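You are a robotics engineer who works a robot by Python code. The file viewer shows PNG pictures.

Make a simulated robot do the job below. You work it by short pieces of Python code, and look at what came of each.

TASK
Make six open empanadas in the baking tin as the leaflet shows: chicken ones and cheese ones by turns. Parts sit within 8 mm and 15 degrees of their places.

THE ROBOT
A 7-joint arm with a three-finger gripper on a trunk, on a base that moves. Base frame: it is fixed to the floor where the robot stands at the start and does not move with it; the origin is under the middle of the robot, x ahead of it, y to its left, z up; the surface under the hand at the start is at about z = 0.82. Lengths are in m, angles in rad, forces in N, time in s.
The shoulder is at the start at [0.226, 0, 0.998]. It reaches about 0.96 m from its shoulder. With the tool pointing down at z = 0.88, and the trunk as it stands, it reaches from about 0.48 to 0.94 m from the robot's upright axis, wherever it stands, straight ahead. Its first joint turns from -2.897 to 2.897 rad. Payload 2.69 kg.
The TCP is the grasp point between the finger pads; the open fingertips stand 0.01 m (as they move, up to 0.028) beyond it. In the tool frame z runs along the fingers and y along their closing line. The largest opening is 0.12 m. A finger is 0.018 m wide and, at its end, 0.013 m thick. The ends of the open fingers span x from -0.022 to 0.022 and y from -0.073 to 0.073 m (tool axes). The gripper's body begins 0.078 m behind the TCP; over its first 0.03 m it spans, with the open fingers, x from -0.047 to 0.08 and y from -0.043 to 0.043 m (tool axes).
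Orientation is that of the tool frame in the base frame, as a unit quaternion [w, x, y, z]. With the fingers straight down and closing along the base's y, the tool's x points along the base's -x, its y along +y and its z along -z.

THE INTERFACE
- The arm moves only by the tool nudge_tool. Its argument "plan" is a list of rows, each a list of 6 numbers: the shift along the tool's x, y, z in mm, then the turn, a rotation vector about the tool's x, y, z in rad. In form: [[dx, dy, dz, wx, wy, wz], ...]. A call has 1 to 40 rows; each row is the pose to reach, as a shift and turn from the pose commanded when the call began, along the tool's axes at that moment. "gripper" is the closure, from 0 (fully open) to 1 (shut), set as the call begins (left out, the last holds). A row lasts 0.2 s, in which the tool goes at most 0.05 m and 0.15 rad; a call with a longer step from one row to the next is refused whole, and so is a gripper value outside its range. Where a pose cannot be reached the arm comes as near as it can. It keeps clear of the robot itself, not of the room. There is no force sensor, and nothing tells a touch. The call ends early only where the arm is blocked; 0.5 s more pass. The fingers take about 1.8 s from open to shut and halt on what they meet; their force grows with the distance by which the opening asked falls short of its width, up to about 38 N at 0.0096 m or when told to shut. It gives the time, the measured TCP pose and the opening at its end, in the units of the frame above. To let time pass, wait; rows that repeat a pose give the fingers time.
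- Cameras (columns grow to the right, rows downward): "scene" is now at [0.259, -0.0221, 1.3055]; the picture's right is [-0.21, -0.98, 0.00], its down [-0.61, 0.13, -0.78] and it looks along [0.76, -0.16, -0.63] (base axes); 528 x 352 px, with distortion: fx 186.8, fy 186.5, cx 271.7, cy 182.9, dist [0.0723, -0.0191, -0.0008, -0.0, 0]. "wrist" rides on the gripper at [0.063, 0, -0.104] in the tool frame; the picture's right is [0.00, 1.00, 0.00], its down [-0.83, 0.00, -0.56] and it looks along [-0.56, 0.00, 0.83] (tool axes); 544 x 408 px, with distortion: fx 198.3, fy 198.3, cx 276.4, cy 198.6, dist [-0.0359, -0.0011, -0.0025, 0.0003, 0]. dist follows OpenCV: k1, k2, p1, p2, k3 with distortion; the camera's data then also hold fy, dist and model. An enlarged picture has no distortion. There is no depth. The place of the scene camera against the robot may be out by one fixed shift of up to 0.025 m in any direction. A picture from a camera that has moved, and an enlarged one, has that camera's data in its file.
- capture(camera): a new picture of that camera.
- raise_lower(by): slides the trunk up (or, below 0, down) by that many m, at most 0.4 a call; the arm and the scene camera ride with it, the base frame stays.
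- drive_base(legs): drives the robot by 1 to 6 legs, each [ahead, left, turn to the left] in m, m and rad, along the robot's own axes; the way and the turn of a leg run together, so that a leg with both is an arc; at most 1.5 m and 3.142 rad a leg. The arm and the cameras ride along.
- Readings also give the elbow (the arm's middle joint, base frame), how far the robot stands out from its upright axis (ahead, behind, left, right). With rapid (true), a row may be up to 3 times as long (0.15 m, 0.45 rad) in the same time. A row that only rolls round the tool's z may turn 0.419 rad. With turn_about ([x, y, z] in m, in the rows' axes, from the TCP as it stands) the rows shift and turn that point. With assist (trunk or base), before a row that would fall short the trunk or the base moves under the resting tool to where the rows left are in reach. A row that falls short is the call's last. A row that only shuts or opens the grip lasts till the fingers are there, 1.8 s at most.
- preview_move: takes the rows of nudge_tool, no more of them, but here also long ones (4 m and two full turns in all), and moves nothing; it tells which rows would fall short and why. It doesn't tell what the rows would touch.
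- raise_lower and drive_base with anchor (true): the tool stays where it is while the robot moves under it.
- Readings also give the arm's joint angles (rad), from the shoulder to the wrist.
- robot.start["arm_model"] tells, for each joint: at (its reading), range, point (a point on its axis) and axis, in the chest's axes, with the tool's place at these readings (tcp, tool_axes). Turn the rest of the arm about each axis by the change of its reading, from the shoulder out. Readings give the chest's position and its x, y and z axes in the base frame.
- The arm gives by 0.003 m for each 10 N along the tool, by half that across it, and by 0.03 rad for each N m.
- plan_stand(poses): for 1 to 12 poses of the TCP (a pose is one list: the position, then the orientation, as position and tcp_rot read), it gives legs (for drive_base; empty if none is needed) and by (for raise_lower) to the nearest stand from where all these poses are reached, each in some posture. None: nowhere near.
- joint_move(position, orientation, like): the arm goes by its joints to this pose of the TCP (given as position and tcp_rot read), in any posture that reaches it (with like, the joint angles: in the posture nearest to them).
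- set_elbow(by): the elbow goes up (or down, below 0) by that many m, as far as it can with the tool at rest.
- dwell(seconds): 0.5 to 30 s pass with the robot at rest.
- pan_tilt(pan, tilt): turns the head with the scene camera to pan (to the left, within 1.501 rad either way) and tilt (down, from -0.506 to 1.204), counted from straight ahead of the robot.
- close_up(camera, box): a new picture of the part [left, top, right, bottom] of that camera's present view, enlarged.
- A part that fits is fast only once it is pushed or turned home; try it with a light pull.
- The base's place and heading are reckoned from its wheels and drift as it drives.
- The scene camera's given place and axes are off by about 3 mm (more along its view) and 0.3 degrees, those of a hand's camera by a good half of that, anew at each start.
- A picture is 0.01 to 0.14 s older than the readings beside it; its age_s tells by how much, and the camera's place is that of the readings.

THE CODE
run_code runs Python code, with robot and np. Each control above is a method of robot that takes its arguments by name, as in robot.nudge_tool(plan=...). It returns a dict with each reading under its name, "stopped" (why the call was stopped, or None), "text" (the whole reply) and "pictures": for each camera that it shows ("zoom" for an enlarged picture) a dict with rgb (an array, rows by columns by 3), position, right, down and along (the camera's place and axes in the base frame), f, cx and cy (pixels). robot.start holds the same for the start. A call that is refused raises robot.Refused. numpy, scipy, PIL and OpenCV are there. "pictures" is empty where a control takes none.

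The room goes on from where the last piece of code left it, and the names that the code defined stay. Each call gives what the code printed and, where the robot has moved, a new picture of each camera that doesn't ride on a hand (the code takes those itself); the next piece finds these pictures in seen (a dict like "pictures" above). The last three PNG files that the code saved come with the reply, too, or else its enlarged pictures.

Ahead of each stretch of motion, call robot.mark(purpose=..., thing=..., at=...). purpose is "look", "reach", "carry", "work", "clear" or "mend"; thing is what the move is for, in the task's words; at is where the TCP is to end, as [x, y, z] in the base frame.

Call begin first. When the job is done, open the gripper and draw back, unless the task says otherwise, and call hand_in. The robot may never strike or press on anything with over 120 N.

Request:
begin()

```text
The code runs in /workdir/runs/start0.
clock: 0.0
position: [0.5477, 0.1689, 1.0386]
tcp_rot: [0.0, 0.001, 1.0, 0.0]
finger_gap: 0.12
joint angles: [0.693, 2.053, -1.082, 1.972, -0.927, 1.775, -1.672]
elbow: [0.4841, -0.1716, 1.1779]
trunk travel left (down, up): [-0.575, 0.038]
robot x, y, heading: [0.0008, -0.0006, 0.001]
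stands out: [0.596, 0.306, 0.306, 0.306]
chest position: [0.126, 0.0006, 0.9978]
chest axes: [[1.0, 0.0, 0.0], [0.0, 1.0, 0.0], [0.0, 0.0, 1.0]]
head pan, tilt: [-0.211, 0.675]
at 0 s; pictures: scene
```

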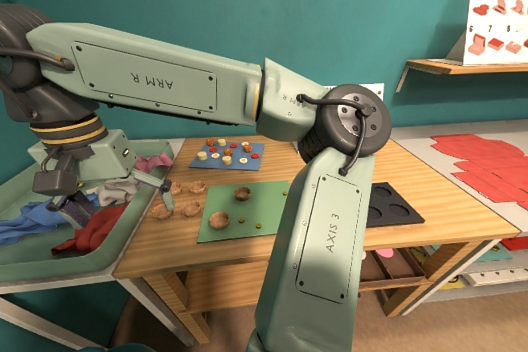

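```python
from PIL import Image
import cv2
s=robot.start
print({k:v for k,v in s.items() if k not in('pictures',)})
def save(p,name,scale=1):
    im=Image.fromarray(p['rgb'])
    if scale!=1: im=im.resize((int(im.width*scale),int(im.height*scale)),Image.LANCZOS)
    im.save(name)
r=robot.capture(camera='wrist'); w0=r['pictures']['wrist']
print({k:v for k,v in w0.items() if k!='rgb'})
save(w0,'w0.png',2)
r=robot.capture(camera='scene'); s0=r['pictures']['scene']
print({k:v for k,v in s0.items() if k!='rgb'})
save(s0,'s0.png',2)
r=robot.close_up(camera='scene',box=[130,120,310,250]); z=r['pictures']['zoom']
print({k:v for k,v in z.items() if k!='rgb'}, z['rgb'].shape)
save(z,'z0.png',2)
```

```text
{'stopped': None, 'text': 'clock: 0.0\nposition: [0.5477, 0.1689, 1.0386]\ntcp_rot: [0.0, 0.001, 1.0, 0.0]\nfinger_gap: 0.12\njoint angles: [0.693, 2.053, -1.082, 1.972, -0.927, 1.775, -1.672]\nelbow: [0.4841, -0.1716, 1.1779]\ntrunk travel left (down, up): [-0.575, 0.038]\nrobot x, y, heading: [0.0008, -0.0006, 0.001]\nstands out: [0.596, 0.306, 0.306, 0.306]\nchest position: [0.126, 0.0006, 0.9978]\nchest axes: [[1.0, 0.0, 0.0], [0.0, 1.0, 0.0], [0.0, 0.0, 1.0]]\nhead pan, tilt: [-0.211, 0.675]', 'clock': 0.0, 'position': [0.5477, 0.1689, 1.0386], 'tcp_rot': [0.0, 0.001, 1.0, 0.0], 'finger_gap': 0.12, 'joint angles': [0.693, 2.053, -1.082, 1.972, -0.927, 1.775, -1.672], 'elbow': [0.4841, -0.1716, 1.1779], 'trunk travel left (down, up)': [-0.575, 0.038], 'robot x, y, heading': [0.0008, -0.0006, 0.001], 'stands out': [0.596, 0.306, 0.306, 0.306], 'chest position': [0.126, 0.0006, 0.9978], 'chest axes': [[1.0, 0.0, 0.0], [0.0, 1.0, 0.0], [0.0, 0.0, 1.0]], 'head pan, tilt': [-0.211, 0.675], 'arm_model': {'at': [0.69359, 2.05181, -1.08193, 1.9724, -0.9259, 1.77448, -1.67255], 'range':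 [[-2.86234, 2.86234], [-1.15192, 2.16421], [-2.56563, 2.56563], [0.03491, 2.56563], [-2.86234, 2.86234], [-2.00713, 2.00713], [-3.00197, 3.00197]], 'point': [[0.1, 0.0, 0.1], [0.1, 0.0, 0.0], [0.1736, -0.0612, 0.05], [0.3594, -0.1752, 0.1813], [0.3985, -0.0701, 0.2253], [0.4228, 0.1684, 0.2748], [0.4228, 0.1684, 0.2048]], 'axis': [[0.0, 0.0, -1.0], [-0.6393, -0.769, 0.0], [0.6817, -0.5667, 0.4627], [-0.6143, -0.1, 0.7827], [0.0992, 0.9743, 0.2023], [-0.9949, 0.1013, 0.0001], [-0.0001, 0.0001, -1.0]], 'slides': [False, False, False, False, False, False, False], 'tcp': [0.4227, 0.1685, 0.0394], 'tool_axes': [[-1.0, -0.0003, 0.0001], [-0.0003, 1.0, 0.0001], [-0.0001, 0.0001, -1.0]]}}
{'position': array([0.4859, 0.1697, 1.1412]), 'right': array([-3.e-03,  1.e+00, -7.e-04]), 'down': array([0.8314, 0.0029, 0.5558]), 'along': array([ 0.5558,  0.0011, -0.8314]), 'f': 198.3, 'cx': 276.4, 'cy': 198.6, 'fy': 198.3, 'dist': array([-0.0359, -0.0011, -0.0025,  0.0003,  0.    ]), 'model': 'radial', 'age_s': 0.032}
{'position': array([ 0.259 , -0.0221,  1.3055]), 'right': array([-0.2103, -0.9776,  0.    ]), 'down': array([-0.6118,  0.1316, -0.78  ]), 'along': array([ 0.7625, -0.1641, -0.6258]), 'f': 186.8, 'cx': 271.7, 'cy': 182.9, 'fy': 186.5, 'dist': array([ 0.0723, -0.0191, -0.0008, -0.    ,  0.    ]), 'model': 'radial', 'age_s': 0.016}
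{'position': array([ 0.259 , -0.0221,  1.3055]), 'right': array([-0.2103, -0.9776,  0.    ]), 'down': array([-0.6118,  0.1316, -0.78  ]), 'along': array([ 0.7625, -0.1641, -0.6258]), 'f': 513.7, 'cx': 399.8, 'cy': 171.3, 'age_s': 0.016} (354, 528, 3)
at 0 s; pictures: w0.png, s0.png, z0.png
```

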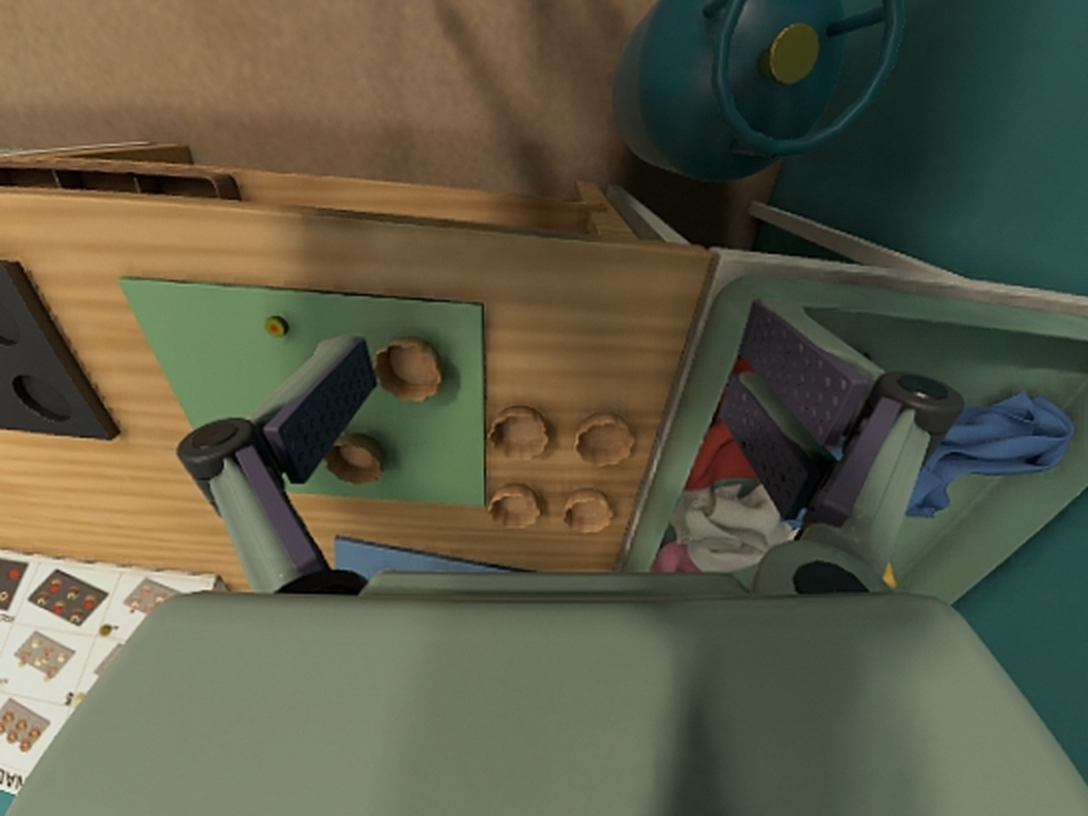

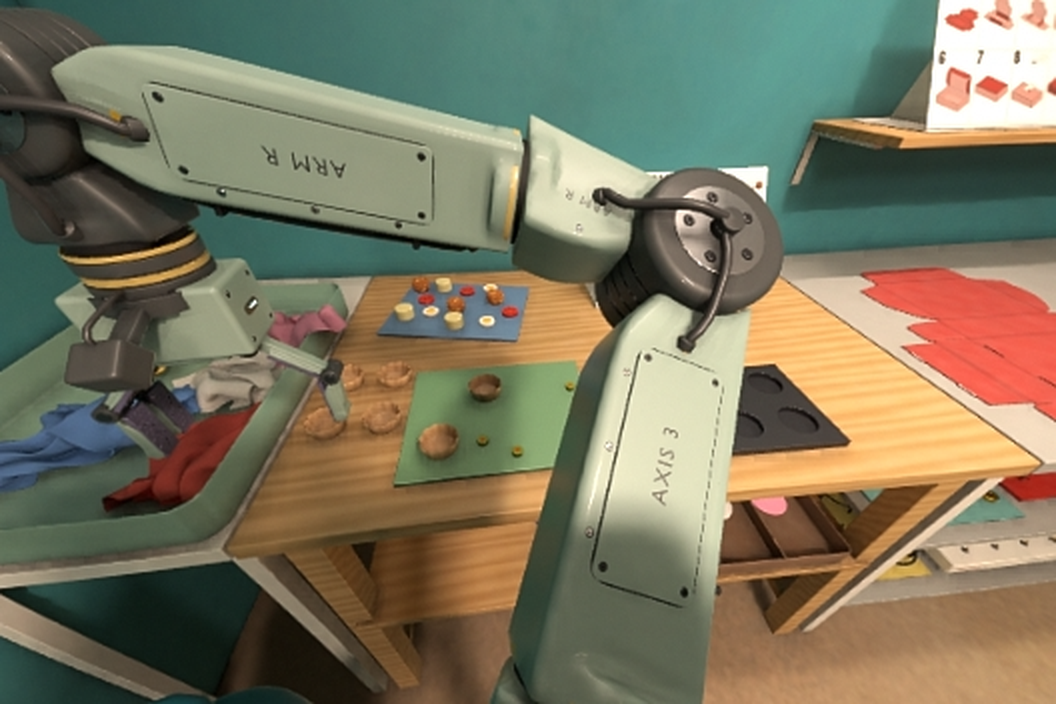

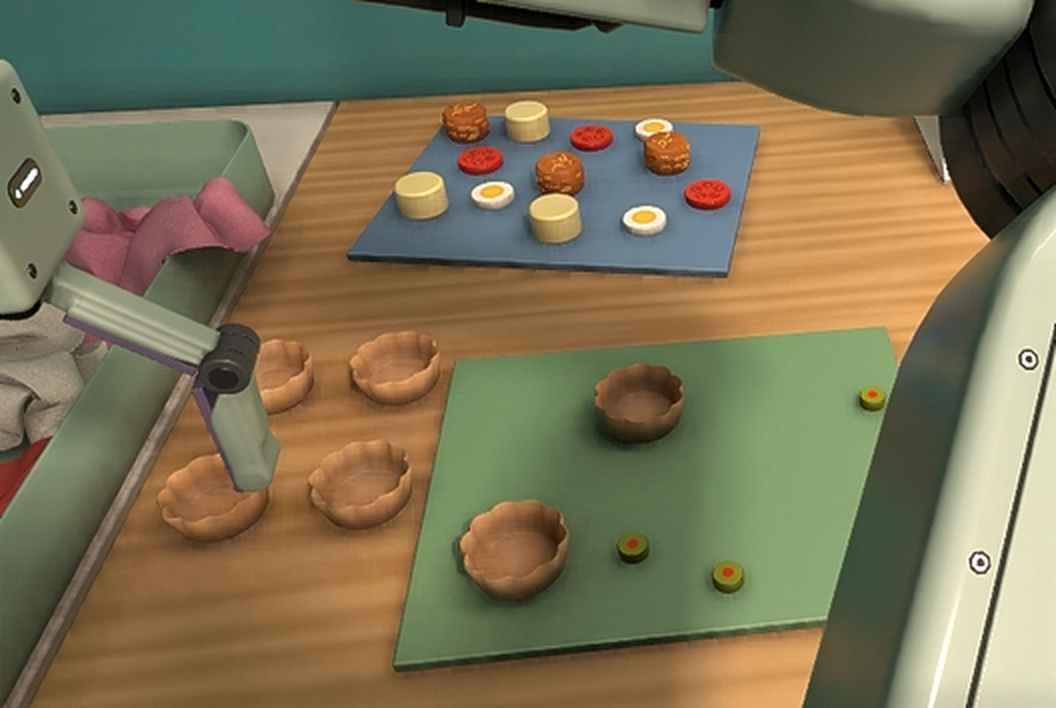

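```python
r=robot.close_up(camera='wrist',box=[0,265,130,408]); z=r['pictures']['zoom']
print({k:v for k,v in z.items() if k!='rgb'}, z['rgb'].shape)
Image.fromarray(z['rgb'][::-1,::-1]).resize((z['rgb'].shape[1]*2,z['rgb'].shape[0]*2),Image.LANCZOS).save('z1.png')
r=robot.close_up(camera='scene',box=[280,70,440,250]); z=r['pictures']['zoom']
save(z,'z2.png',2)
```

```text
{'position': array([0.4859, 0.1697, 1.1412]), 'right': array([-3.e-03,  1.e+00, -7.e-04]), 'down': array([0.8314, 0.0029, 0.5558]), 'along': array([ 0.5558,  0.0011, -0.8314]), 'f': 402.9, 'cx': 745.8, 'cy': -139.6, 'age_s': 0.032} (410, 544, 3)
at 0 s; pictures: z1.png, z2.png
```

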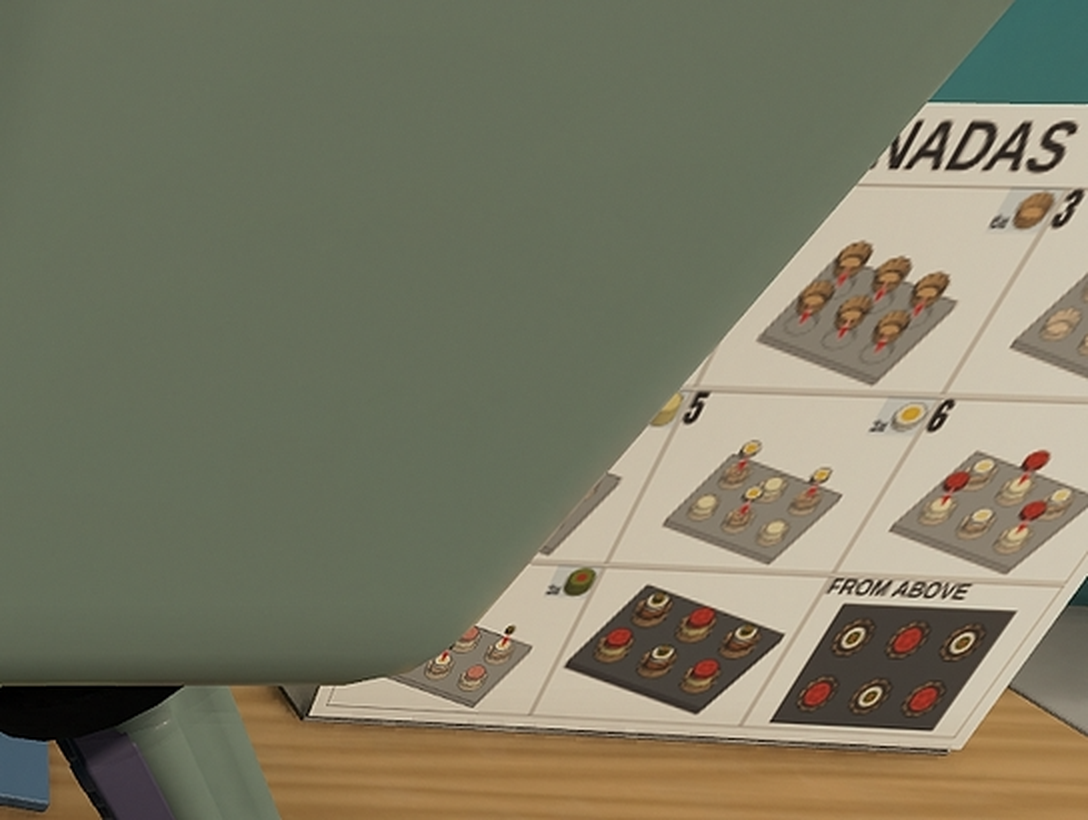

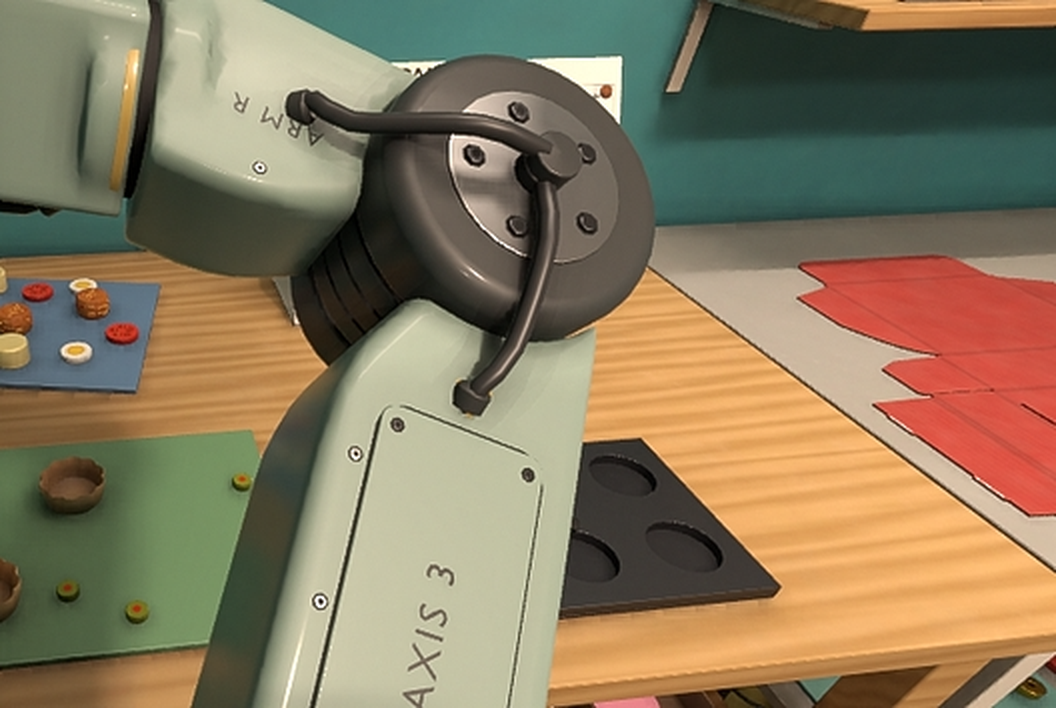

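```python
from scipy.spatial.transform import Rotation as Rot
def camK(p):
    return np.array([[p['f'],0,p['cx']],[0,p.get('fy',p['f']),p['cy']],[0,0,1.]]), np.array(p.get('dist',np.zeros(5)),float)
def camR(p):
    R=np.stack([p['right'],p['down'],p['along']],1).astype(float)
    U,_,Vt=np.linalg.svd(R); return U@Vt
def ray(p,uv):
    K,d=camK(p)
    uv=np.array(uv,float).reshape(-1,1,2)
    n=cv2.undistortPointsIter(uv,K,d,None,None,(cv2.TERM_CRITERIA_COUNT|cv2.TERM_CRITERIA_EPS,100,1e-10)).reshape(-1,2)
    v=np.c_[n,np.ones(len(n))]@camR(p).T
    return v/np.linalg.norm(v,axis=1,keepdims=True)
def onz(p,uv,z,off=np.zeros(3)):
    v=ray(p,uv); o=np.array(p['position'])+off
    t=(z-o[2])/v[:,2]
    P=o+v*t[:,None]
    return P[0] if np.ndim(uv)==1 else P
def proj(p,P,off=np.zeros(3)):
    K,d=camK(p); P=np.array(P,float); one=P.ndim==1
    Q=(P.reshape(-1,3)-(np.array(p['position'])+off))@camR(p)
    uv,_=cv2.projectPoints(Q.reshape(-1,1,3),np.zeros(3),np.zeros(3),K,d)
    uv=uv.reshape(-1,2); return uv[0] if one else uv
np.set_printoptions(precision=4,suppress=True,linewidth=160)
for n,uv in dict(g_nl=(241,152),g_fl=(242.5,253),g_nr=(60,139),sh1=(204,185),sh2=(177,229),sh3=(259,216),sh4=(302,219),sh5=(257,253),sh6=(294,255),ol=(138,163),tin_fl=(59,218),tin_nl=(9,131)).items():
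    print(n,onz(w0,uv,0.82))
for n,uv in dict(g_nl=(197,242),g_fl=(208,186),sh1=(219,221),sh2=(242.5,194),sh3=(191,209),sh4=(162,212),sh5=(197,188),ol=(258.5,226),ol2=(241.5,220),ol3=(285,193),tin_nr=(425,222),tin_fr=(388,183),b_nl=(189,167),b_nr=(259,170),b_fr=(264,144),b_fl=(207,143),tnl=(113,275),tnr=(520,233),leaf=(298,152)).items():
    print(n,onz(s0,uv,0.82))
am=robot.start['arm_model']
def fk(q,chest=np.array([0.126,0.0006,0.9978])):
    T=np.eye(4); pts=[]
    for i in range(7):
        a=np.array(am['axis'][i]); a=a/np.linalg.norm(a); p=np.array(am['point'][i])
        pts.append((T@np.r_[p,1])[:3]+chest)
        R=Rot.from_rotvec(a*(q[i]-am['at'][i])).as_matrix()
        M=np.eye(4);M[:3,:3]=R;M[:3,3]=p-R@p
        T=T@M
    tcp=(T@np.r_[am['tcp'],1])[:3]+chest
    R=T[:3,:3]@np.array(am['tool_axes']).T
    return tcp,R,np.array(pts)
print(fk(robot.start['joint angles']))
```

```text
g_nl [0.6063 0.1101 0.82  ]
g_fl [0.8583 0.0891 0.82  ]
g_nr [ 0.5814 -0.1986  0.82  ]
sh1 [0.6706 0.0344 0.82  ]
sh2 [ 0.7822 -0.0484  0.82  ]
sh3 [0.7441 0.1342 0.82  ]
sh4 [0.7519 0.2239 0.82  ]
sh5 [0.8579 0.124  0.82  ]
sh6 [0.8648 0.2132 0.82  ]
ol [ 0.6262 -0.0755  0.82  ]
tin_fl [ 0.7558 -0.3114  0.82  ]
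tin_nl [ 0.5649 -0.2898  0.82  ]
g_nl [0.6246 0.124  0.82  ]
g_fl [0.885  0.1062 0.82  ]
sh1 [0.6909 0.0623 0.82  ]
sh2 [ 0.8072 -0.0248  0.82  ]
sh3 [0.767  0.1571 0.82  ]
sh4 [0.7737 0.2499 0.82  ]
sh5 [0.8811 0.1477 0.82  ]
ol [ 0.6426 -0.0612  0.82  ]
ol2 [ 0.6791 -0.01    0.82  ]
ol3 [ 0.7782 -0.1867  0.82  ]
tin_nr [ 0.5519 -0.5856  0.82  ]
tin_fr [ 0.7505 -0.6098  0.82  ]
b_nl [1.0438 0.1961 0.82  ]
b_nr [ 0.9544 -0.1127  0.82  ]
b_fr [ 1.1995 -0.1805  0.82  ]
b_fl [1.2742 0.1284 0.82  ]
tnl [0.5738 0.3152 0.82  ]
tnr [ 0.4628 -0.8178  0.82  ]
leaf [ 1.0736 -0.3375  0.82  ]
(array([0.5489, 0.1692, 1.0374]), array([[-1.    ,  0.0002,  0.0018],
       [ 0.0002,  1.    , -0.0011],
       [-0.0018, -0.0011, -1.    ]]), array([[ 0.226 ,  0.0006,  1.0978],
       [ 0.226 ,  0.0006,  0.9978],
       [ 0.2996, -0.0605,  1.0479],
       [ 0.4853, -0.1743,  1.1795],
       [ 0.5244, -0.0692,  1.2234],
       [ 0.5486,  0.1694,  1.2728],
       [ 0.5487,  0.1693,  1.2028]]))
at 0 s; pictures: none, as the robot has not moved
```

```python
def zoom(cam,box,name=None,scale=2):
    z=robot.close_up(camera=cam,box=[float(b) for b in box])['pictures']['zoom']
    if name: save(z,name,scale)
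    return z
zA=zoom('scene',[185,132,273,180],'zA.png')
zB=zoom('scene',[20,130,190,240],'zB.png')
zC=zoom('wrist',[110,130,330,280],'zC.png')
for z in (zA,zB,zC): print(z['f'],z['cx'],z['cy'],z['rgb'].shape)
```

```text
1137.2 520.1 340.0 (354, 528, 3)
611.0 781.0 170.1 (354, 528, 3)
475.0 414.1 187.0 (410, 544, 3)
at 0 s; pictures: zA.png, zB.png, zC.png
```

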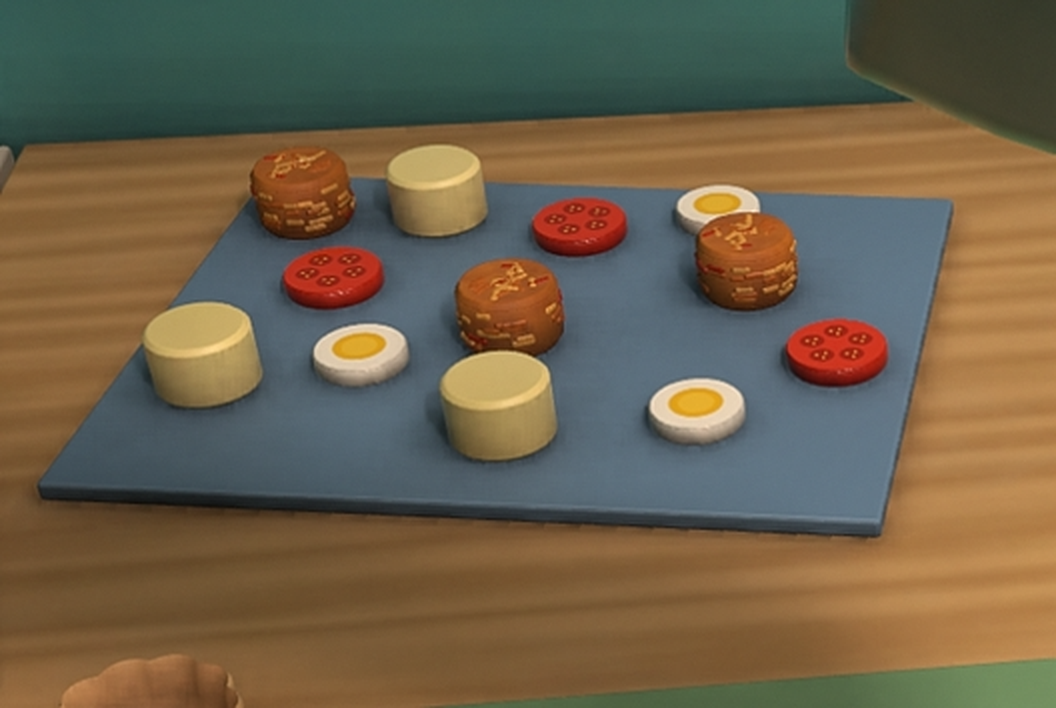

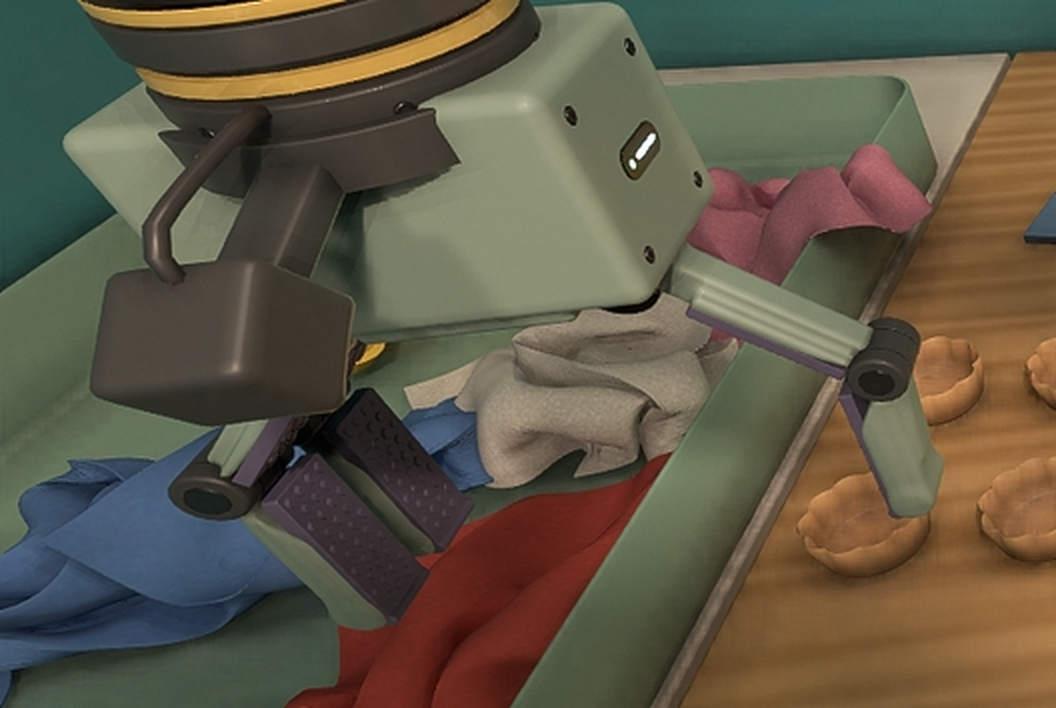

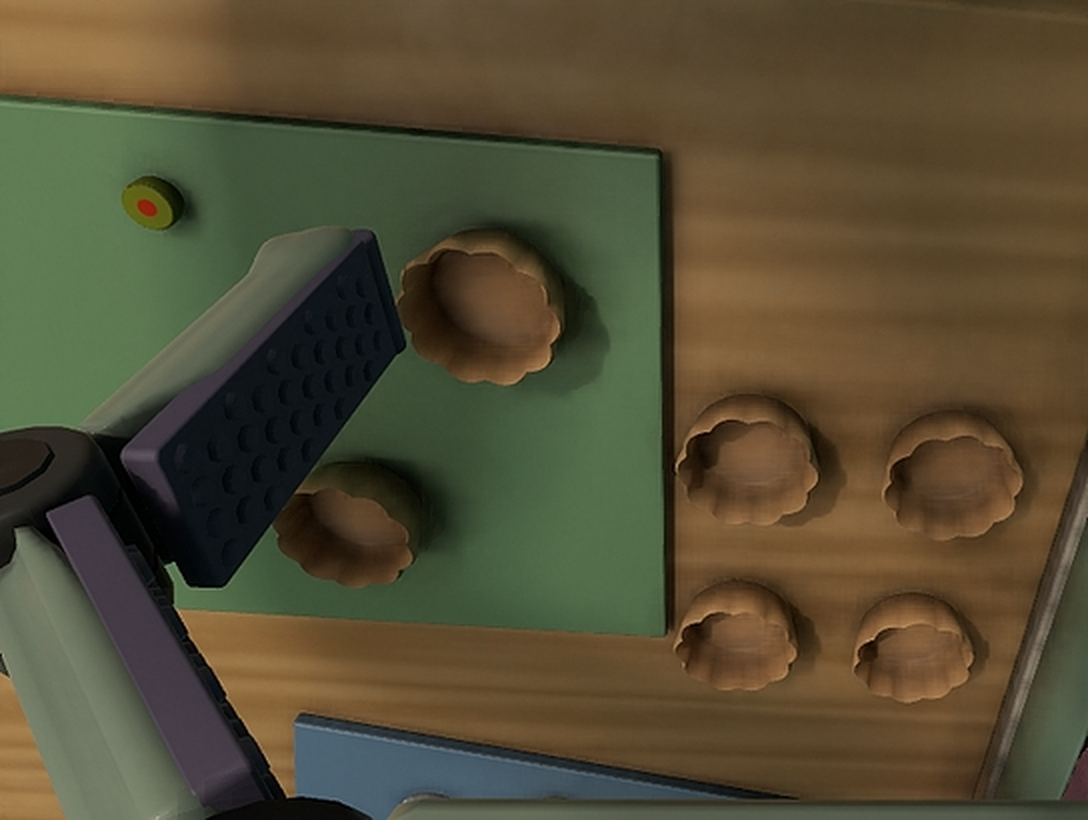

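```python
from scipy.optimize import least_squares
z0=zoom('scene',[130,120,310,250])
def h(uv,s=2): return (np.array(uv,float)+0.5)/s-0.5
def qR(q): return Rot.from_quat([q[1],q[2],q[3],q[0]]).as_matrix()
P0=np.array(robot.start['position']);R0=qR(robot.start['tcp_rot'])
tips=[((0.022,0.06,0.01),(394,622)),((0.004,0.06,0.01),(428,571)),((-0.004,0.06,0.01),(441,551)),((-0.022,0.06,0.01),(472,507)),((0.009,-0.06,0.01),(893,515))]
cor=[((660,152),(394,664)),((665,635),(455,360)),((297,717),(727,272)),((147,208),(728,572))]
def res(x):
    off=x[:3];r=[]
    for t,uv in tips: r+=list((proj(zB,P0+R0@np.array(t),off)-h(uv))*0.5)
    for i,(a,b) in enumerate(cor):
        P=x[3+3*i:6+3*i]
        r+=list(proj(zC,P)-h(a))+list(proj(z0,P,off)-h(b))
    return np.array(r)
x0=np.r_[0,0,0,np.concatenate([onz(zC,h(a),0.825) for a,b in cor])]
f=least_squares(res,x0);print(f.x[:3]);print(f.x[3:].reshape(-1,3));print(f.fun)
off=f.x[:3]
for uv in [(372,232),(405,347)]:
    v=R0.T@ray(zC,h(uv))[0]; o=R0.T@(zC['position']-P0); t=(-0.06-o[1])/v[1]; print(o,o+t*v)
```

```text
[ 0.0068 -0.0023 -0.0227]
[[ 0.6025  0.1124  0.8332]
 [ 0.8416  0.0924  0.8342]
 [ 0.9105 -0.106   0.8301]
 [ 0.6184 -0.0608  0.8428]]
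[-0.4497 -0.1841 -0.2343 -0.5724  0.1602 -1.0665  0.1449 -1.7263  1.2159 -0.3024 -0.7285  1.0733 -0.7537  1.593  -0.1162  0.7066 -0.0191  1.069  -0.0552
  1.0194  0.1179  1.6087 -0.01    0.0248 -0.0089  0.0404]
[ 0.0618  0.0007 -0.1026] [ 0.0069 -0.06    0.0132]
[ 0.0618  0.0007 -0.1026] [-0.0112 -0.06    0.0132]
at 0 s; pictures: 010_zoom.png
```

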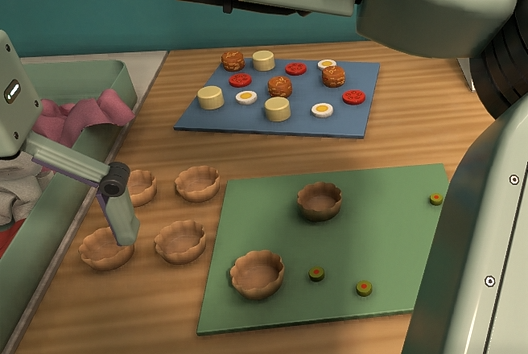

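```python
zb=0.831
items={'ck1':((301,168),0.028),'ck2':((509,281),0.028),'ck3':((746,233),0.028),'ch1':((197,327),0.028),'ch2':((496,376),0.028),'ch3':((434,164),0.028),
'eg1':((360,347),0.008),'eg2':((696,402),0.008),'eg3':((717,204),0.008),'to1':((333,269),0.008),'to2':((579,219),0.008),'to3':((837,344),0.008)}
for k,(uv,hh) in items.items(): print(k,onz(zA,h(uv),zb+hh,off))
for uv in [(40,486),(882,522),(952,201)]: print(onz(zA,h(uv),zb,off))
print(onz(zA,h((441,377)),zb+0.028,off),onz(zA,h((551,377)),zb+0.028,off))
for n,uv in dict(tin_nr=(425,220),tin_fr=(388,183),tnl=(113,275),tnr=(520,233),leaf=(298,152),tfl=(187,138)).items():
    print(n,onz(s0,uv,0.826,off))
print('bottle',onz(w0,(395,27),0.55),onz(w0,(395,27),0.45),onz(w0,(370,60),0.0))
print('table edge',onz(w0,(355,124),0.826),onz(w0,(0,95),0.826))
print('shelf', onz(w0,(290,101),0.55),onz(w0,(120,87),0.55))
Q=[0,0,1,0]
print(robot.plan_stand(poses=[[1.11,0.08,0.87]+Q,[0.6,-0.52,0.88]+Q,[0.62,-0.06,0.86]+Q,[0.85,0.21,0.86]+Q,[1.06,-0.1,0.87]+Q]))
```

```text
ck1 [1.178  0.0925 0.859 ]
ck2 [1.0626 0.0114 0.859 ]
ck3 [ 1.0823 -0.0812  0.859 ]
ch1 [1.0516 0.1252 0.859 ]
ch2 [0.9931 0.0182 0.859 ]
ch3 [1.1702 0.0387 0.859 ]
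eg1 [1.0599 0.0703 0.839 ]
eg2 [ 0.9933 -0.0512  0.839 ]
eg3 [ 1.1493 -0.0748  0.839 ]
to1 [1.1252 0.0821 0.839 ]
to2 [ 1.1479 -0.0171  0.839 ]
to3 [ 1.0238 -0.1079  0.839 ]
[0.999  0.1815 0.831 ]
[ 0.9139 -0.1075  0.831 ]
[ 1.1468 -0.1749  0.831 ]
[0.9965 0.0374 0.859 ] [ 0.9882 -0.001   0.859 ]
tin_nr [ 0.5479 -0.5609  0.826 ]
tin_fr [ 0.7282 -0.5773  0.826 ]
tnl [0.5619 0.2929 0.826 ]
tnr [ 0.4575 -0.773   0.826 ]
leaf [ 1.0322 -0.3212  0.826 ]
tfl [1.3014 0.2244 0.826 ]
bottle [0.4004 0.4455 0.55  ] [0.3859 0.4922 0.45  ] [0.4496 0.6176 0.    ]
table edge [0.5584 0.2906 0.826 ] [ 0.5081 -0.2577  0.826 ]
shelf [0.563  0.2064 0.55  ] [ 0.5247 -0.2496  0.55  ]
{'stopped': None, 'text': 'legs: None\nby: None', 'legs': None, 'by': None, 'pictures': {}}
at 0 s; pictures: scene
```

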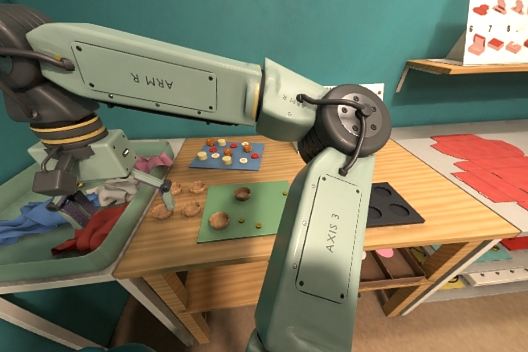

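```python
zD=zoom('scene',[190,188,278,246],'zD.png')
zE=zoom('wrist',[160,150,250,218],'zE.png')
zF=zoom('scene',[350,175,438,233],'zF.png')
for z in (zD,zE,zF): print(z['f'],z['cx'],z['cy'],z['rgb'].shape)
```

```text
1134.1 489.7 -28.9 (354, 528, 3)
1176.6 700.9 291.5 (410, 544, 3)
1154.8 -467.3 48.3 (354, 528, 3)
at 0 s; pictures: zD.png, zE.png, zF.png
```

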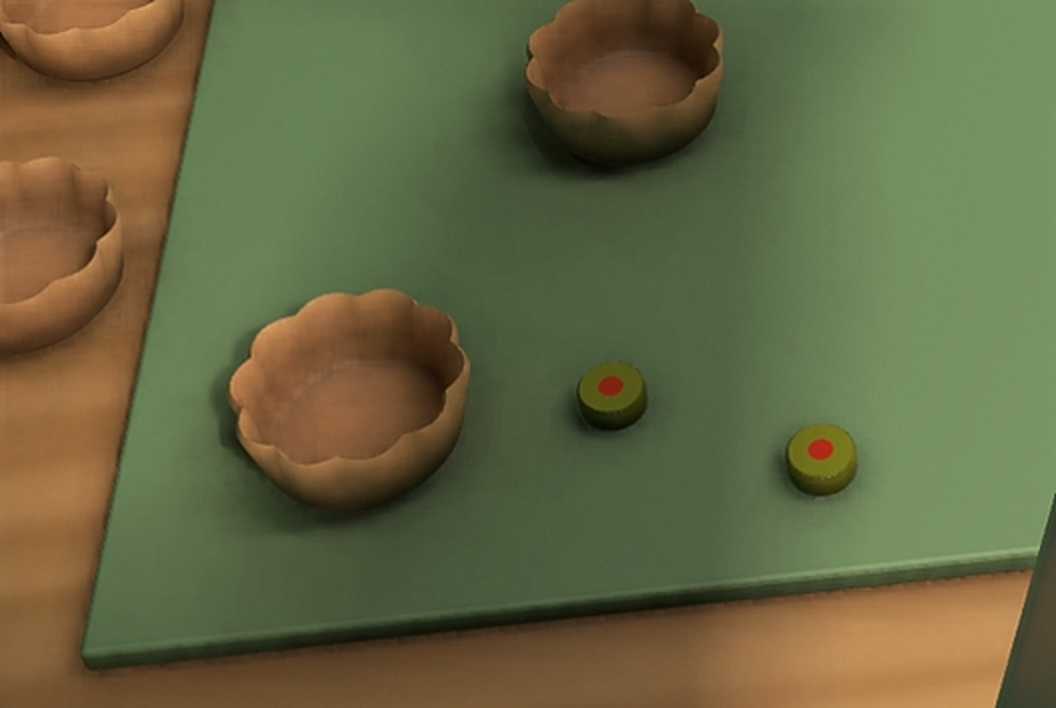

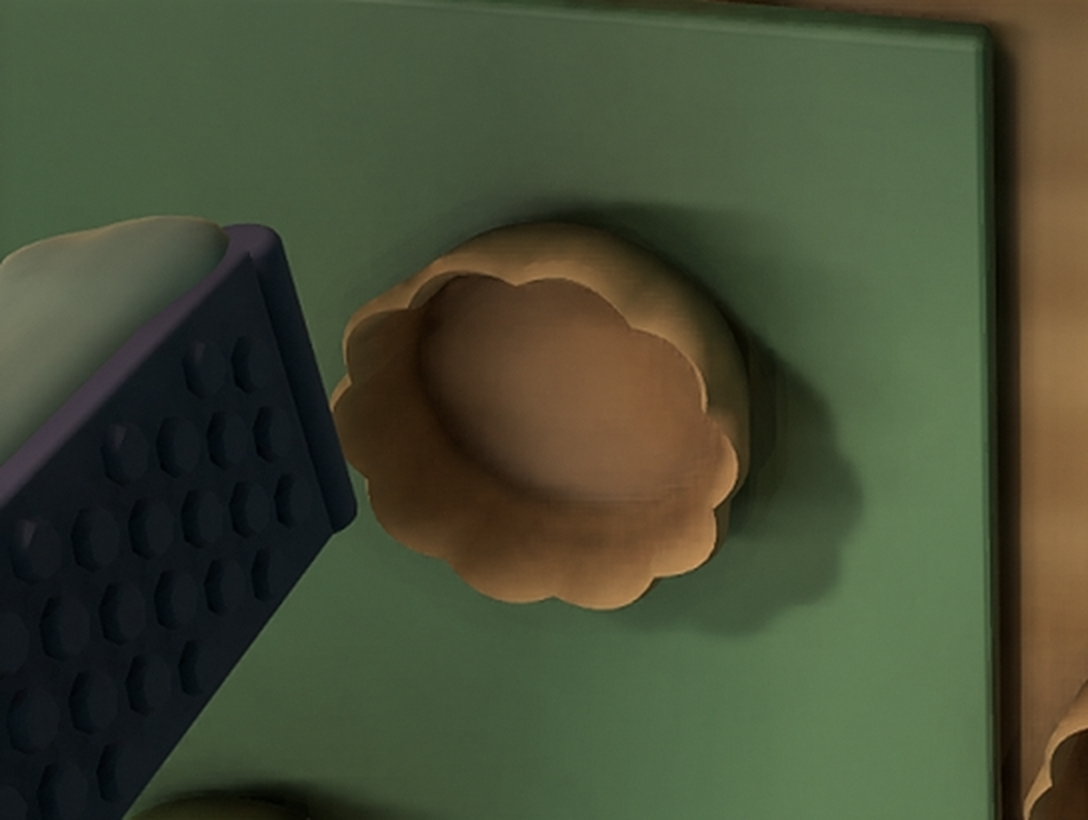

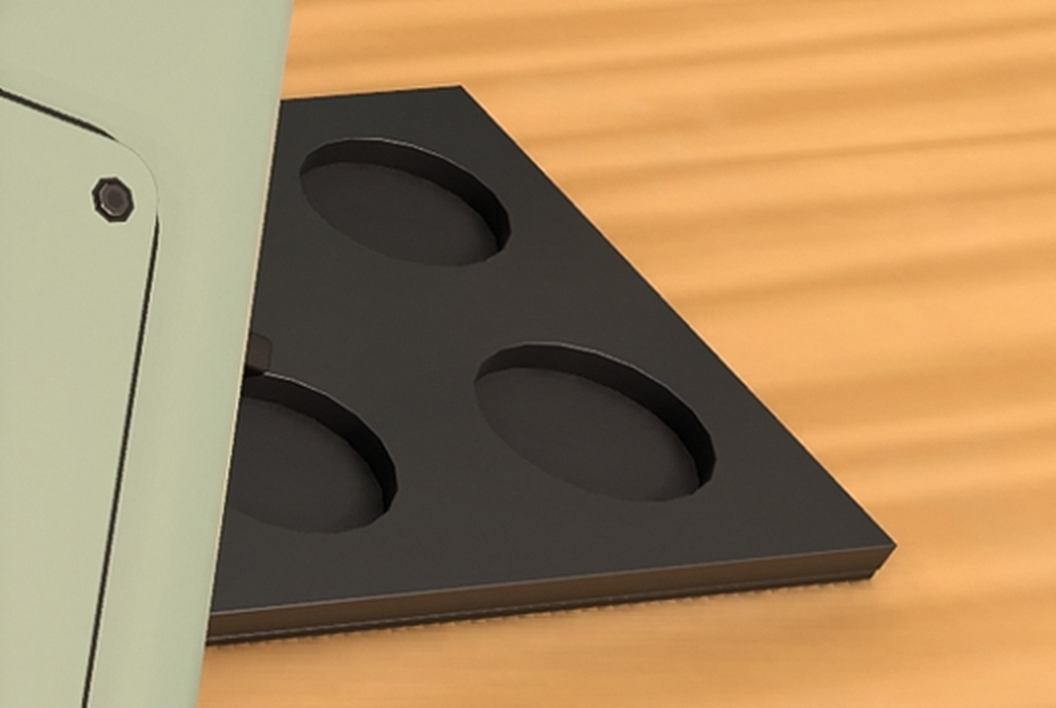

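```python
def fitc(P):
    A=np.c_[2*P[:,0],2*P[:,1],np.ones(len(P))]; b=(P[:,:2]**2).sum(1)
    s=np.linalg.lstsq(A,b,rcond=None)[0]; r=np.sqrt(s[2]+s[0]**2+s[1]**2)
    return np.r_[s[:2],r,np.std(np.linalg.norm(P[:,:2]-s[:2],axis=1))]
nE=[(349,377),(409,307),(516,285),(632,328),(706,412),(714,508),(654,578),(555,597),(443,559),(367,481)]
nD=[(240,410),(276,452),(338,458),(401,437),(451,387),(456,341),(416,302),(357,295),(298,310),(250,357)]
for z in (0.845,0.85,0.855,0.86):
    print(z,fitc(onz(zE,h(nE),z)),fitc(onz(zD,h(nD),z,off)))
def circ(c,r,z,n=90):
    a=np.linspace(0,2*np.pi,n); return np.c_[c[0]+r*np.cos(a),c[1]+r*np.sin(a),np.full(n,z)]
def overlay(p,curves,name,off=np.zeros(3),s=2):
    im=np.array(Image.fromarray(p['rgb']).resize((p['rgb'].shape[1]*s,p['rgb'].shape[0]*s),Image.LANCZOS))
    cols=[(0,255,255),(255,0,255),(255,255,0),(0,255,0),(255,255,255),(0,128,255)]
    for i,C in enumerate(curves):
        uv=(proj(p,np.atleast_2d(C),off)+0.5)*s-0.5
        for u in uv:
            if np.all(np.abs(u)<1e4): cv2.circle(im,(int(round(u[0])),int(round(u[1]))),1,cols[i%6],-1)
    Image.fromarray(im).save(name)
c=fitc(onz(zE,h(nE),0.853)); c2=fitc(onz(zD,h(nD),0.853,off))
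overlay(zE,[circ(c,c[2],0.853),circ(c,0.026,0.833),circ(c,0.020,0.837)],'a.png')
overlay(zD,[circ(c2,c2[2],0.853),circ(c2,0.026,0.833),circ(c2,0.020,0.837)],'b.png',off)
w1=[(475,380),(498,352),(530,342),(570,345),(620,361),(665,389),(700,424),(716,456),(712,480),(690,497),(650,502),(600,494),(550,472),(510,442),(483,410)]
w2=[(300,172),(315,148),(345,138),(385,139),(430,152),(470,175),(500,203),(511,230),(503,252),(480,264),(445,266),(400,259),(355,241),(320,215)]
for z in (0.838,0.842):
    print(fitc(onz(zF,h(w1),z,off)),fitc(onz(zF,h(w2),z,off)),onz(zF,h([(896,545),(461,86),(211,612)]),z,off))
print(onz(zF,h((873,578)),0.826,off))
```

```text
0.845 [0.6605 0.0435 0.0265 0.0002] [0.6646 0.0509 0.0268 0.0004]
0.85 [0.6575 0.0456 0.026  0.0002] [0.66   0.0501 0.0264 0.0004]
0.855 [0.6546 0.0478 0.0256 0.0002] [0.6555 0.0492 0.0261 0.0004]
0.86 [0.6516 0.0499 0.0251 0.0001] [0.6509 0.0483 0.0258 0.0003]
[ 0.5915 -0.5042  0.028   0.0006] [ 0.6788 -0.5121  0.0282  0.0005] [[ 0.5389 -0.5471  0.838 ]
 [ 0.7223 -0.5644  0.838 ]
 [ 0.556  -0.3689  0.838 ]]
[ 0.5886 -0.4999  0.0277  0.0006] [ 0.6751 -0.5077  0.0279  0.0005] [[ 0.5365 -0.5424  0.842 ]
 [ 0.7182 -0.5596  0.842 ]
 [ 0.5534 -0.3658  0.842 ]]
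[ 0.5385 -0.5469  0.826 ]
at 0 s; pictures: a.png, b.png
```

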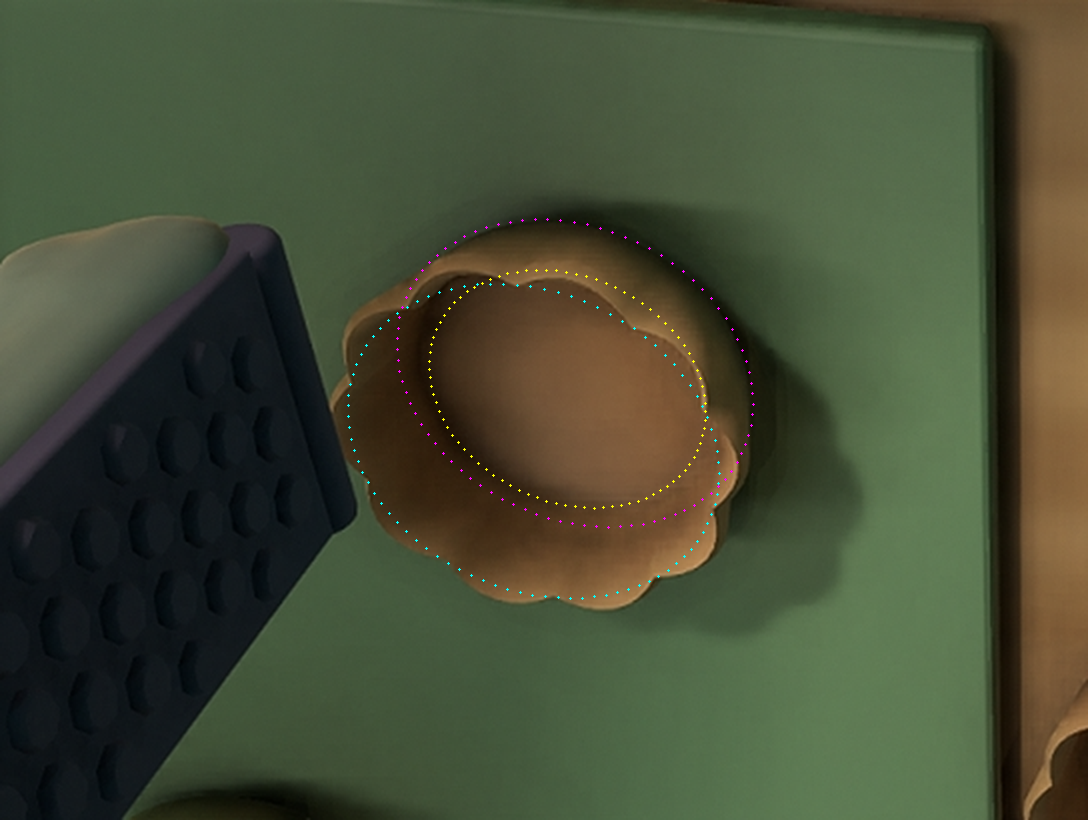

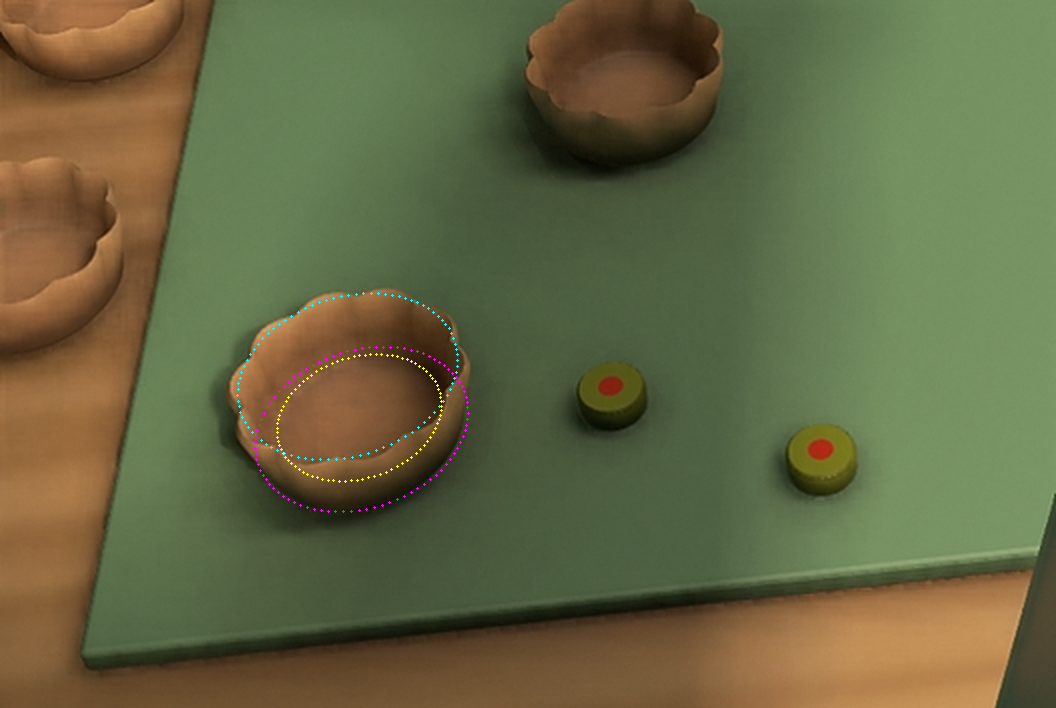

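```python
from scipy.spatial.transform import Slerp
RD=np.diag([-1.,1,-1])
def RZ(deg): return Rot.from_euler('z',deg,degrees=True).as_matrix()
def Ryaw(deg): return RZ(deg)@RD
class S: pass
st=S(); st.P=np.array([0.5482,0.169,1.038]); st.R=RD.copy(); st.log=[]; st.last=robot.start
def blend(pts,rad):
    pts=[np.array(p,float) for p in pts]; out=[pts[0]]
    for i in range(1,len(pts)-1):
        a,b,c=pts[i-1],pts[i],pts[i+1]
        la,lc=np.linalg.norm(b-a),np.linalg.norm(c-b)
        ra=min(rad,la*(0.7 if i==1 else 0.5)); rc=min(rad,lc*(0.7 if i==len(pts)-2 else 0.5))
        p,q=b+(a-b)/la*ra,b+(c-b)/lc*rc
        for t in np.linspace(0,1,25): out.append((1-t)**2*p+2*t*(1-t)*b+t*t*q)
    out.append(pts[-1]); return np.array(out)
def plan(pts,R1=None,v=0.22,acc=0.35,rad=0.08,rot=(0.0,1.0),P=None,R=None,nmin=2):
    P=st.P if P is None else P; R=st.R if R is None else R
    R1=R if R1 is None else R1
    C=blend([P]+list(pts),rad); s=np.r_[0,np.cumsum(np.linalg.norm(np.diff(C,axis=0),axis=1))]; L=s[-1]
    rv=Rot.from_matrix(R.T@R1).as_rotvec()
    ta=min(v/acc,np.sqrt(L/acc)); T=L/(acc*ta)+ta if L>1e-6 else 0.2
    fr=min(0.5,ta/T) if L>1e-6 else 0.5
    n=max(nmin,int(np.ceil(T/0.2)))
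    while True:
        tt=np.linspace(0,1,2001); vv=np.minimum(1,np.minimum(tt,1-tt)/fr); vv=0.5-0.5*np.cos(np.pi*vv)
        u=np.cumsum(vv);u=(u-u[0])/(u[-1]-u[0]); u=np.interp(np.arange(n+1)/n,tt,u)
        X=np.stack([np.interp(u*L,s,C[:,k]) for k in range(3)],1)
        w=np.clip((u-rot[0])/(rot[1]-rot[0]),0,1)
        if rot!=(0.0,1.0): w=0.5*w+0.5*w*w*(3-2*w)
        if np.abs(np.diff(w)).max()*np.linalg.norm(rv)<0.14 and np.linalg.norm(np.diff(X,axis=0),axis=1).max()<0.048: break
        n+=1
    rows=np.c_[(X[1:]-P)@R*1000,w[1:,None]*rv]
    return rows.tolist(),X[-1],R1
def report(r):
    st.last=r
    Pm=np.array(r['position']);Rm=qR(r['tcp_rot'])
    print('t',r['clock'],'stop',r['stopped'],'P',Pm,'err mm',(Pm-st.P)*1000,'rot err',Rot.from_matrix(Rm@st.R.T).as_rotvec(),'gap',r['finger_gap'],'\n  q',r['joint angles'],'elbow',r['elbow'],'chest',r['chest position'])
    st.log.append((st.P.copy(),st.R.copy(),Pm,Rm,r['joint angles']))
def go(pts,R1=None,grip=None,**k):
    rows,P1,R1=plan(pts,R1,**k)
    a=dict(plan=rows)
    if grip is not None: a['gripper']=float(grip)
    r=robot.nudge_tool(**a); st.P=P1;st.R=R1; report(r)
    if r['stopped']: print(r['text']); raise RuntimeError('stopped')
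    return r
def prev(pts,R1=None,**k):
    rows,P1,R1=plan(pts,R1,**k); print(len(rows),'rows',robot.preview_move(plan=rows)['text'])
prev([[0.655,0.048,0.915]],Ryaw(-45))
prev([[0.655,0.048,0.87],[0.655,0.048,0.93],[0.69,-0.51,0.93],[0.69,-0.51,0.87]],Ryaw(-45),rot=(0,0.2))
fL0=zoom('wrist',[120,150,220,250],'fL0.png'); fR0=zoom('wrist',[340,140,450,270],'fR0.png')
g0=zoom('wrist',[100,130,190,198]); g1=zoom('wrist',[215,195,325,277]); g2=zoom('wrist',[0,120,150,232],'g2.png'); g3=zoom('wrist',[140,200,230,280])
```

```text
10 rows every row is in reach
Traceback (most recent call last):
  File "code9", line 50, in <module>
    prev([[0.655,0.048,0.87],[0.655,0.048,0.93],[0.69,-0.51,0.93],[0.69,-0.51,0.87]],Ryaw(-45),rot=(0,0.2))
    ~~~~^^^^^^^^^^^^^^^^^^^^^^^^^^^^^^^^^^^^^^^^^^^^^^^^^^^^^^^^^^^^^^^^^^^^^^^^^^^^^^^^^^^^^^^^^^^^^^^^^^^
  File "code9", line 48, in prev
    rows,P1,R1=plan(pts,R1,**k); print(len(rows),'rows',robot.preview_move(plan=rows)['text'])
                                                        ~~~~~~~~~~~~~~~~~~^^^^^^^^^^^
Refused: the rows must be a list of 1 to 40 entries
at 0 s; pictures: scene
```

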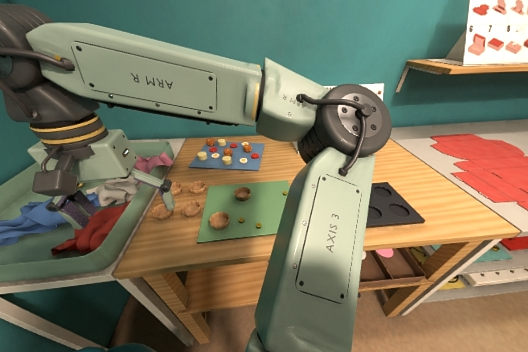

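```python
def prevL(poses):
    rows=[list(np.r_[(np.array(p)-st.P)@st.R*1000,Rot.from_matrix(st.R.T@R).as_rotvec()]) for p,R in poses]
    r=robot.preview_move(plan=rows); print(r['text']); return r
Ry=Ryaw(-45)
r=prevL([([0.655,0.048,0.87],Ry),([0.655,0.048,0.93],Ry),([0.69,-0.51,0.93],Ry),([0.69,-0.51,0.87],Ry),([0.6,-0.33,0.87],Ry),([0.84,0.21,0.87],Ry)]);print(r.keys())
fL0=zoom('wrist',[120,150,220,250],'fL0.png'); fR0=zoom('wrist',[340,140,450,270],'fR0.png')
g0=zoom('wrist',[100,130,190,198]); g1=zoom('wrist',[215,195,325,277]); g2=zoom('wrist',[0,120,150,232],'g2.png'); g3=zoom('wrist',[140,200,230,280])
```

```text
every row is in reach
dict_keys(['stopped', 'text', 'every row is in reach', 'pictures'])
at 0 s; pictures: scene, fL0.png, fR0.png, g2.png
```

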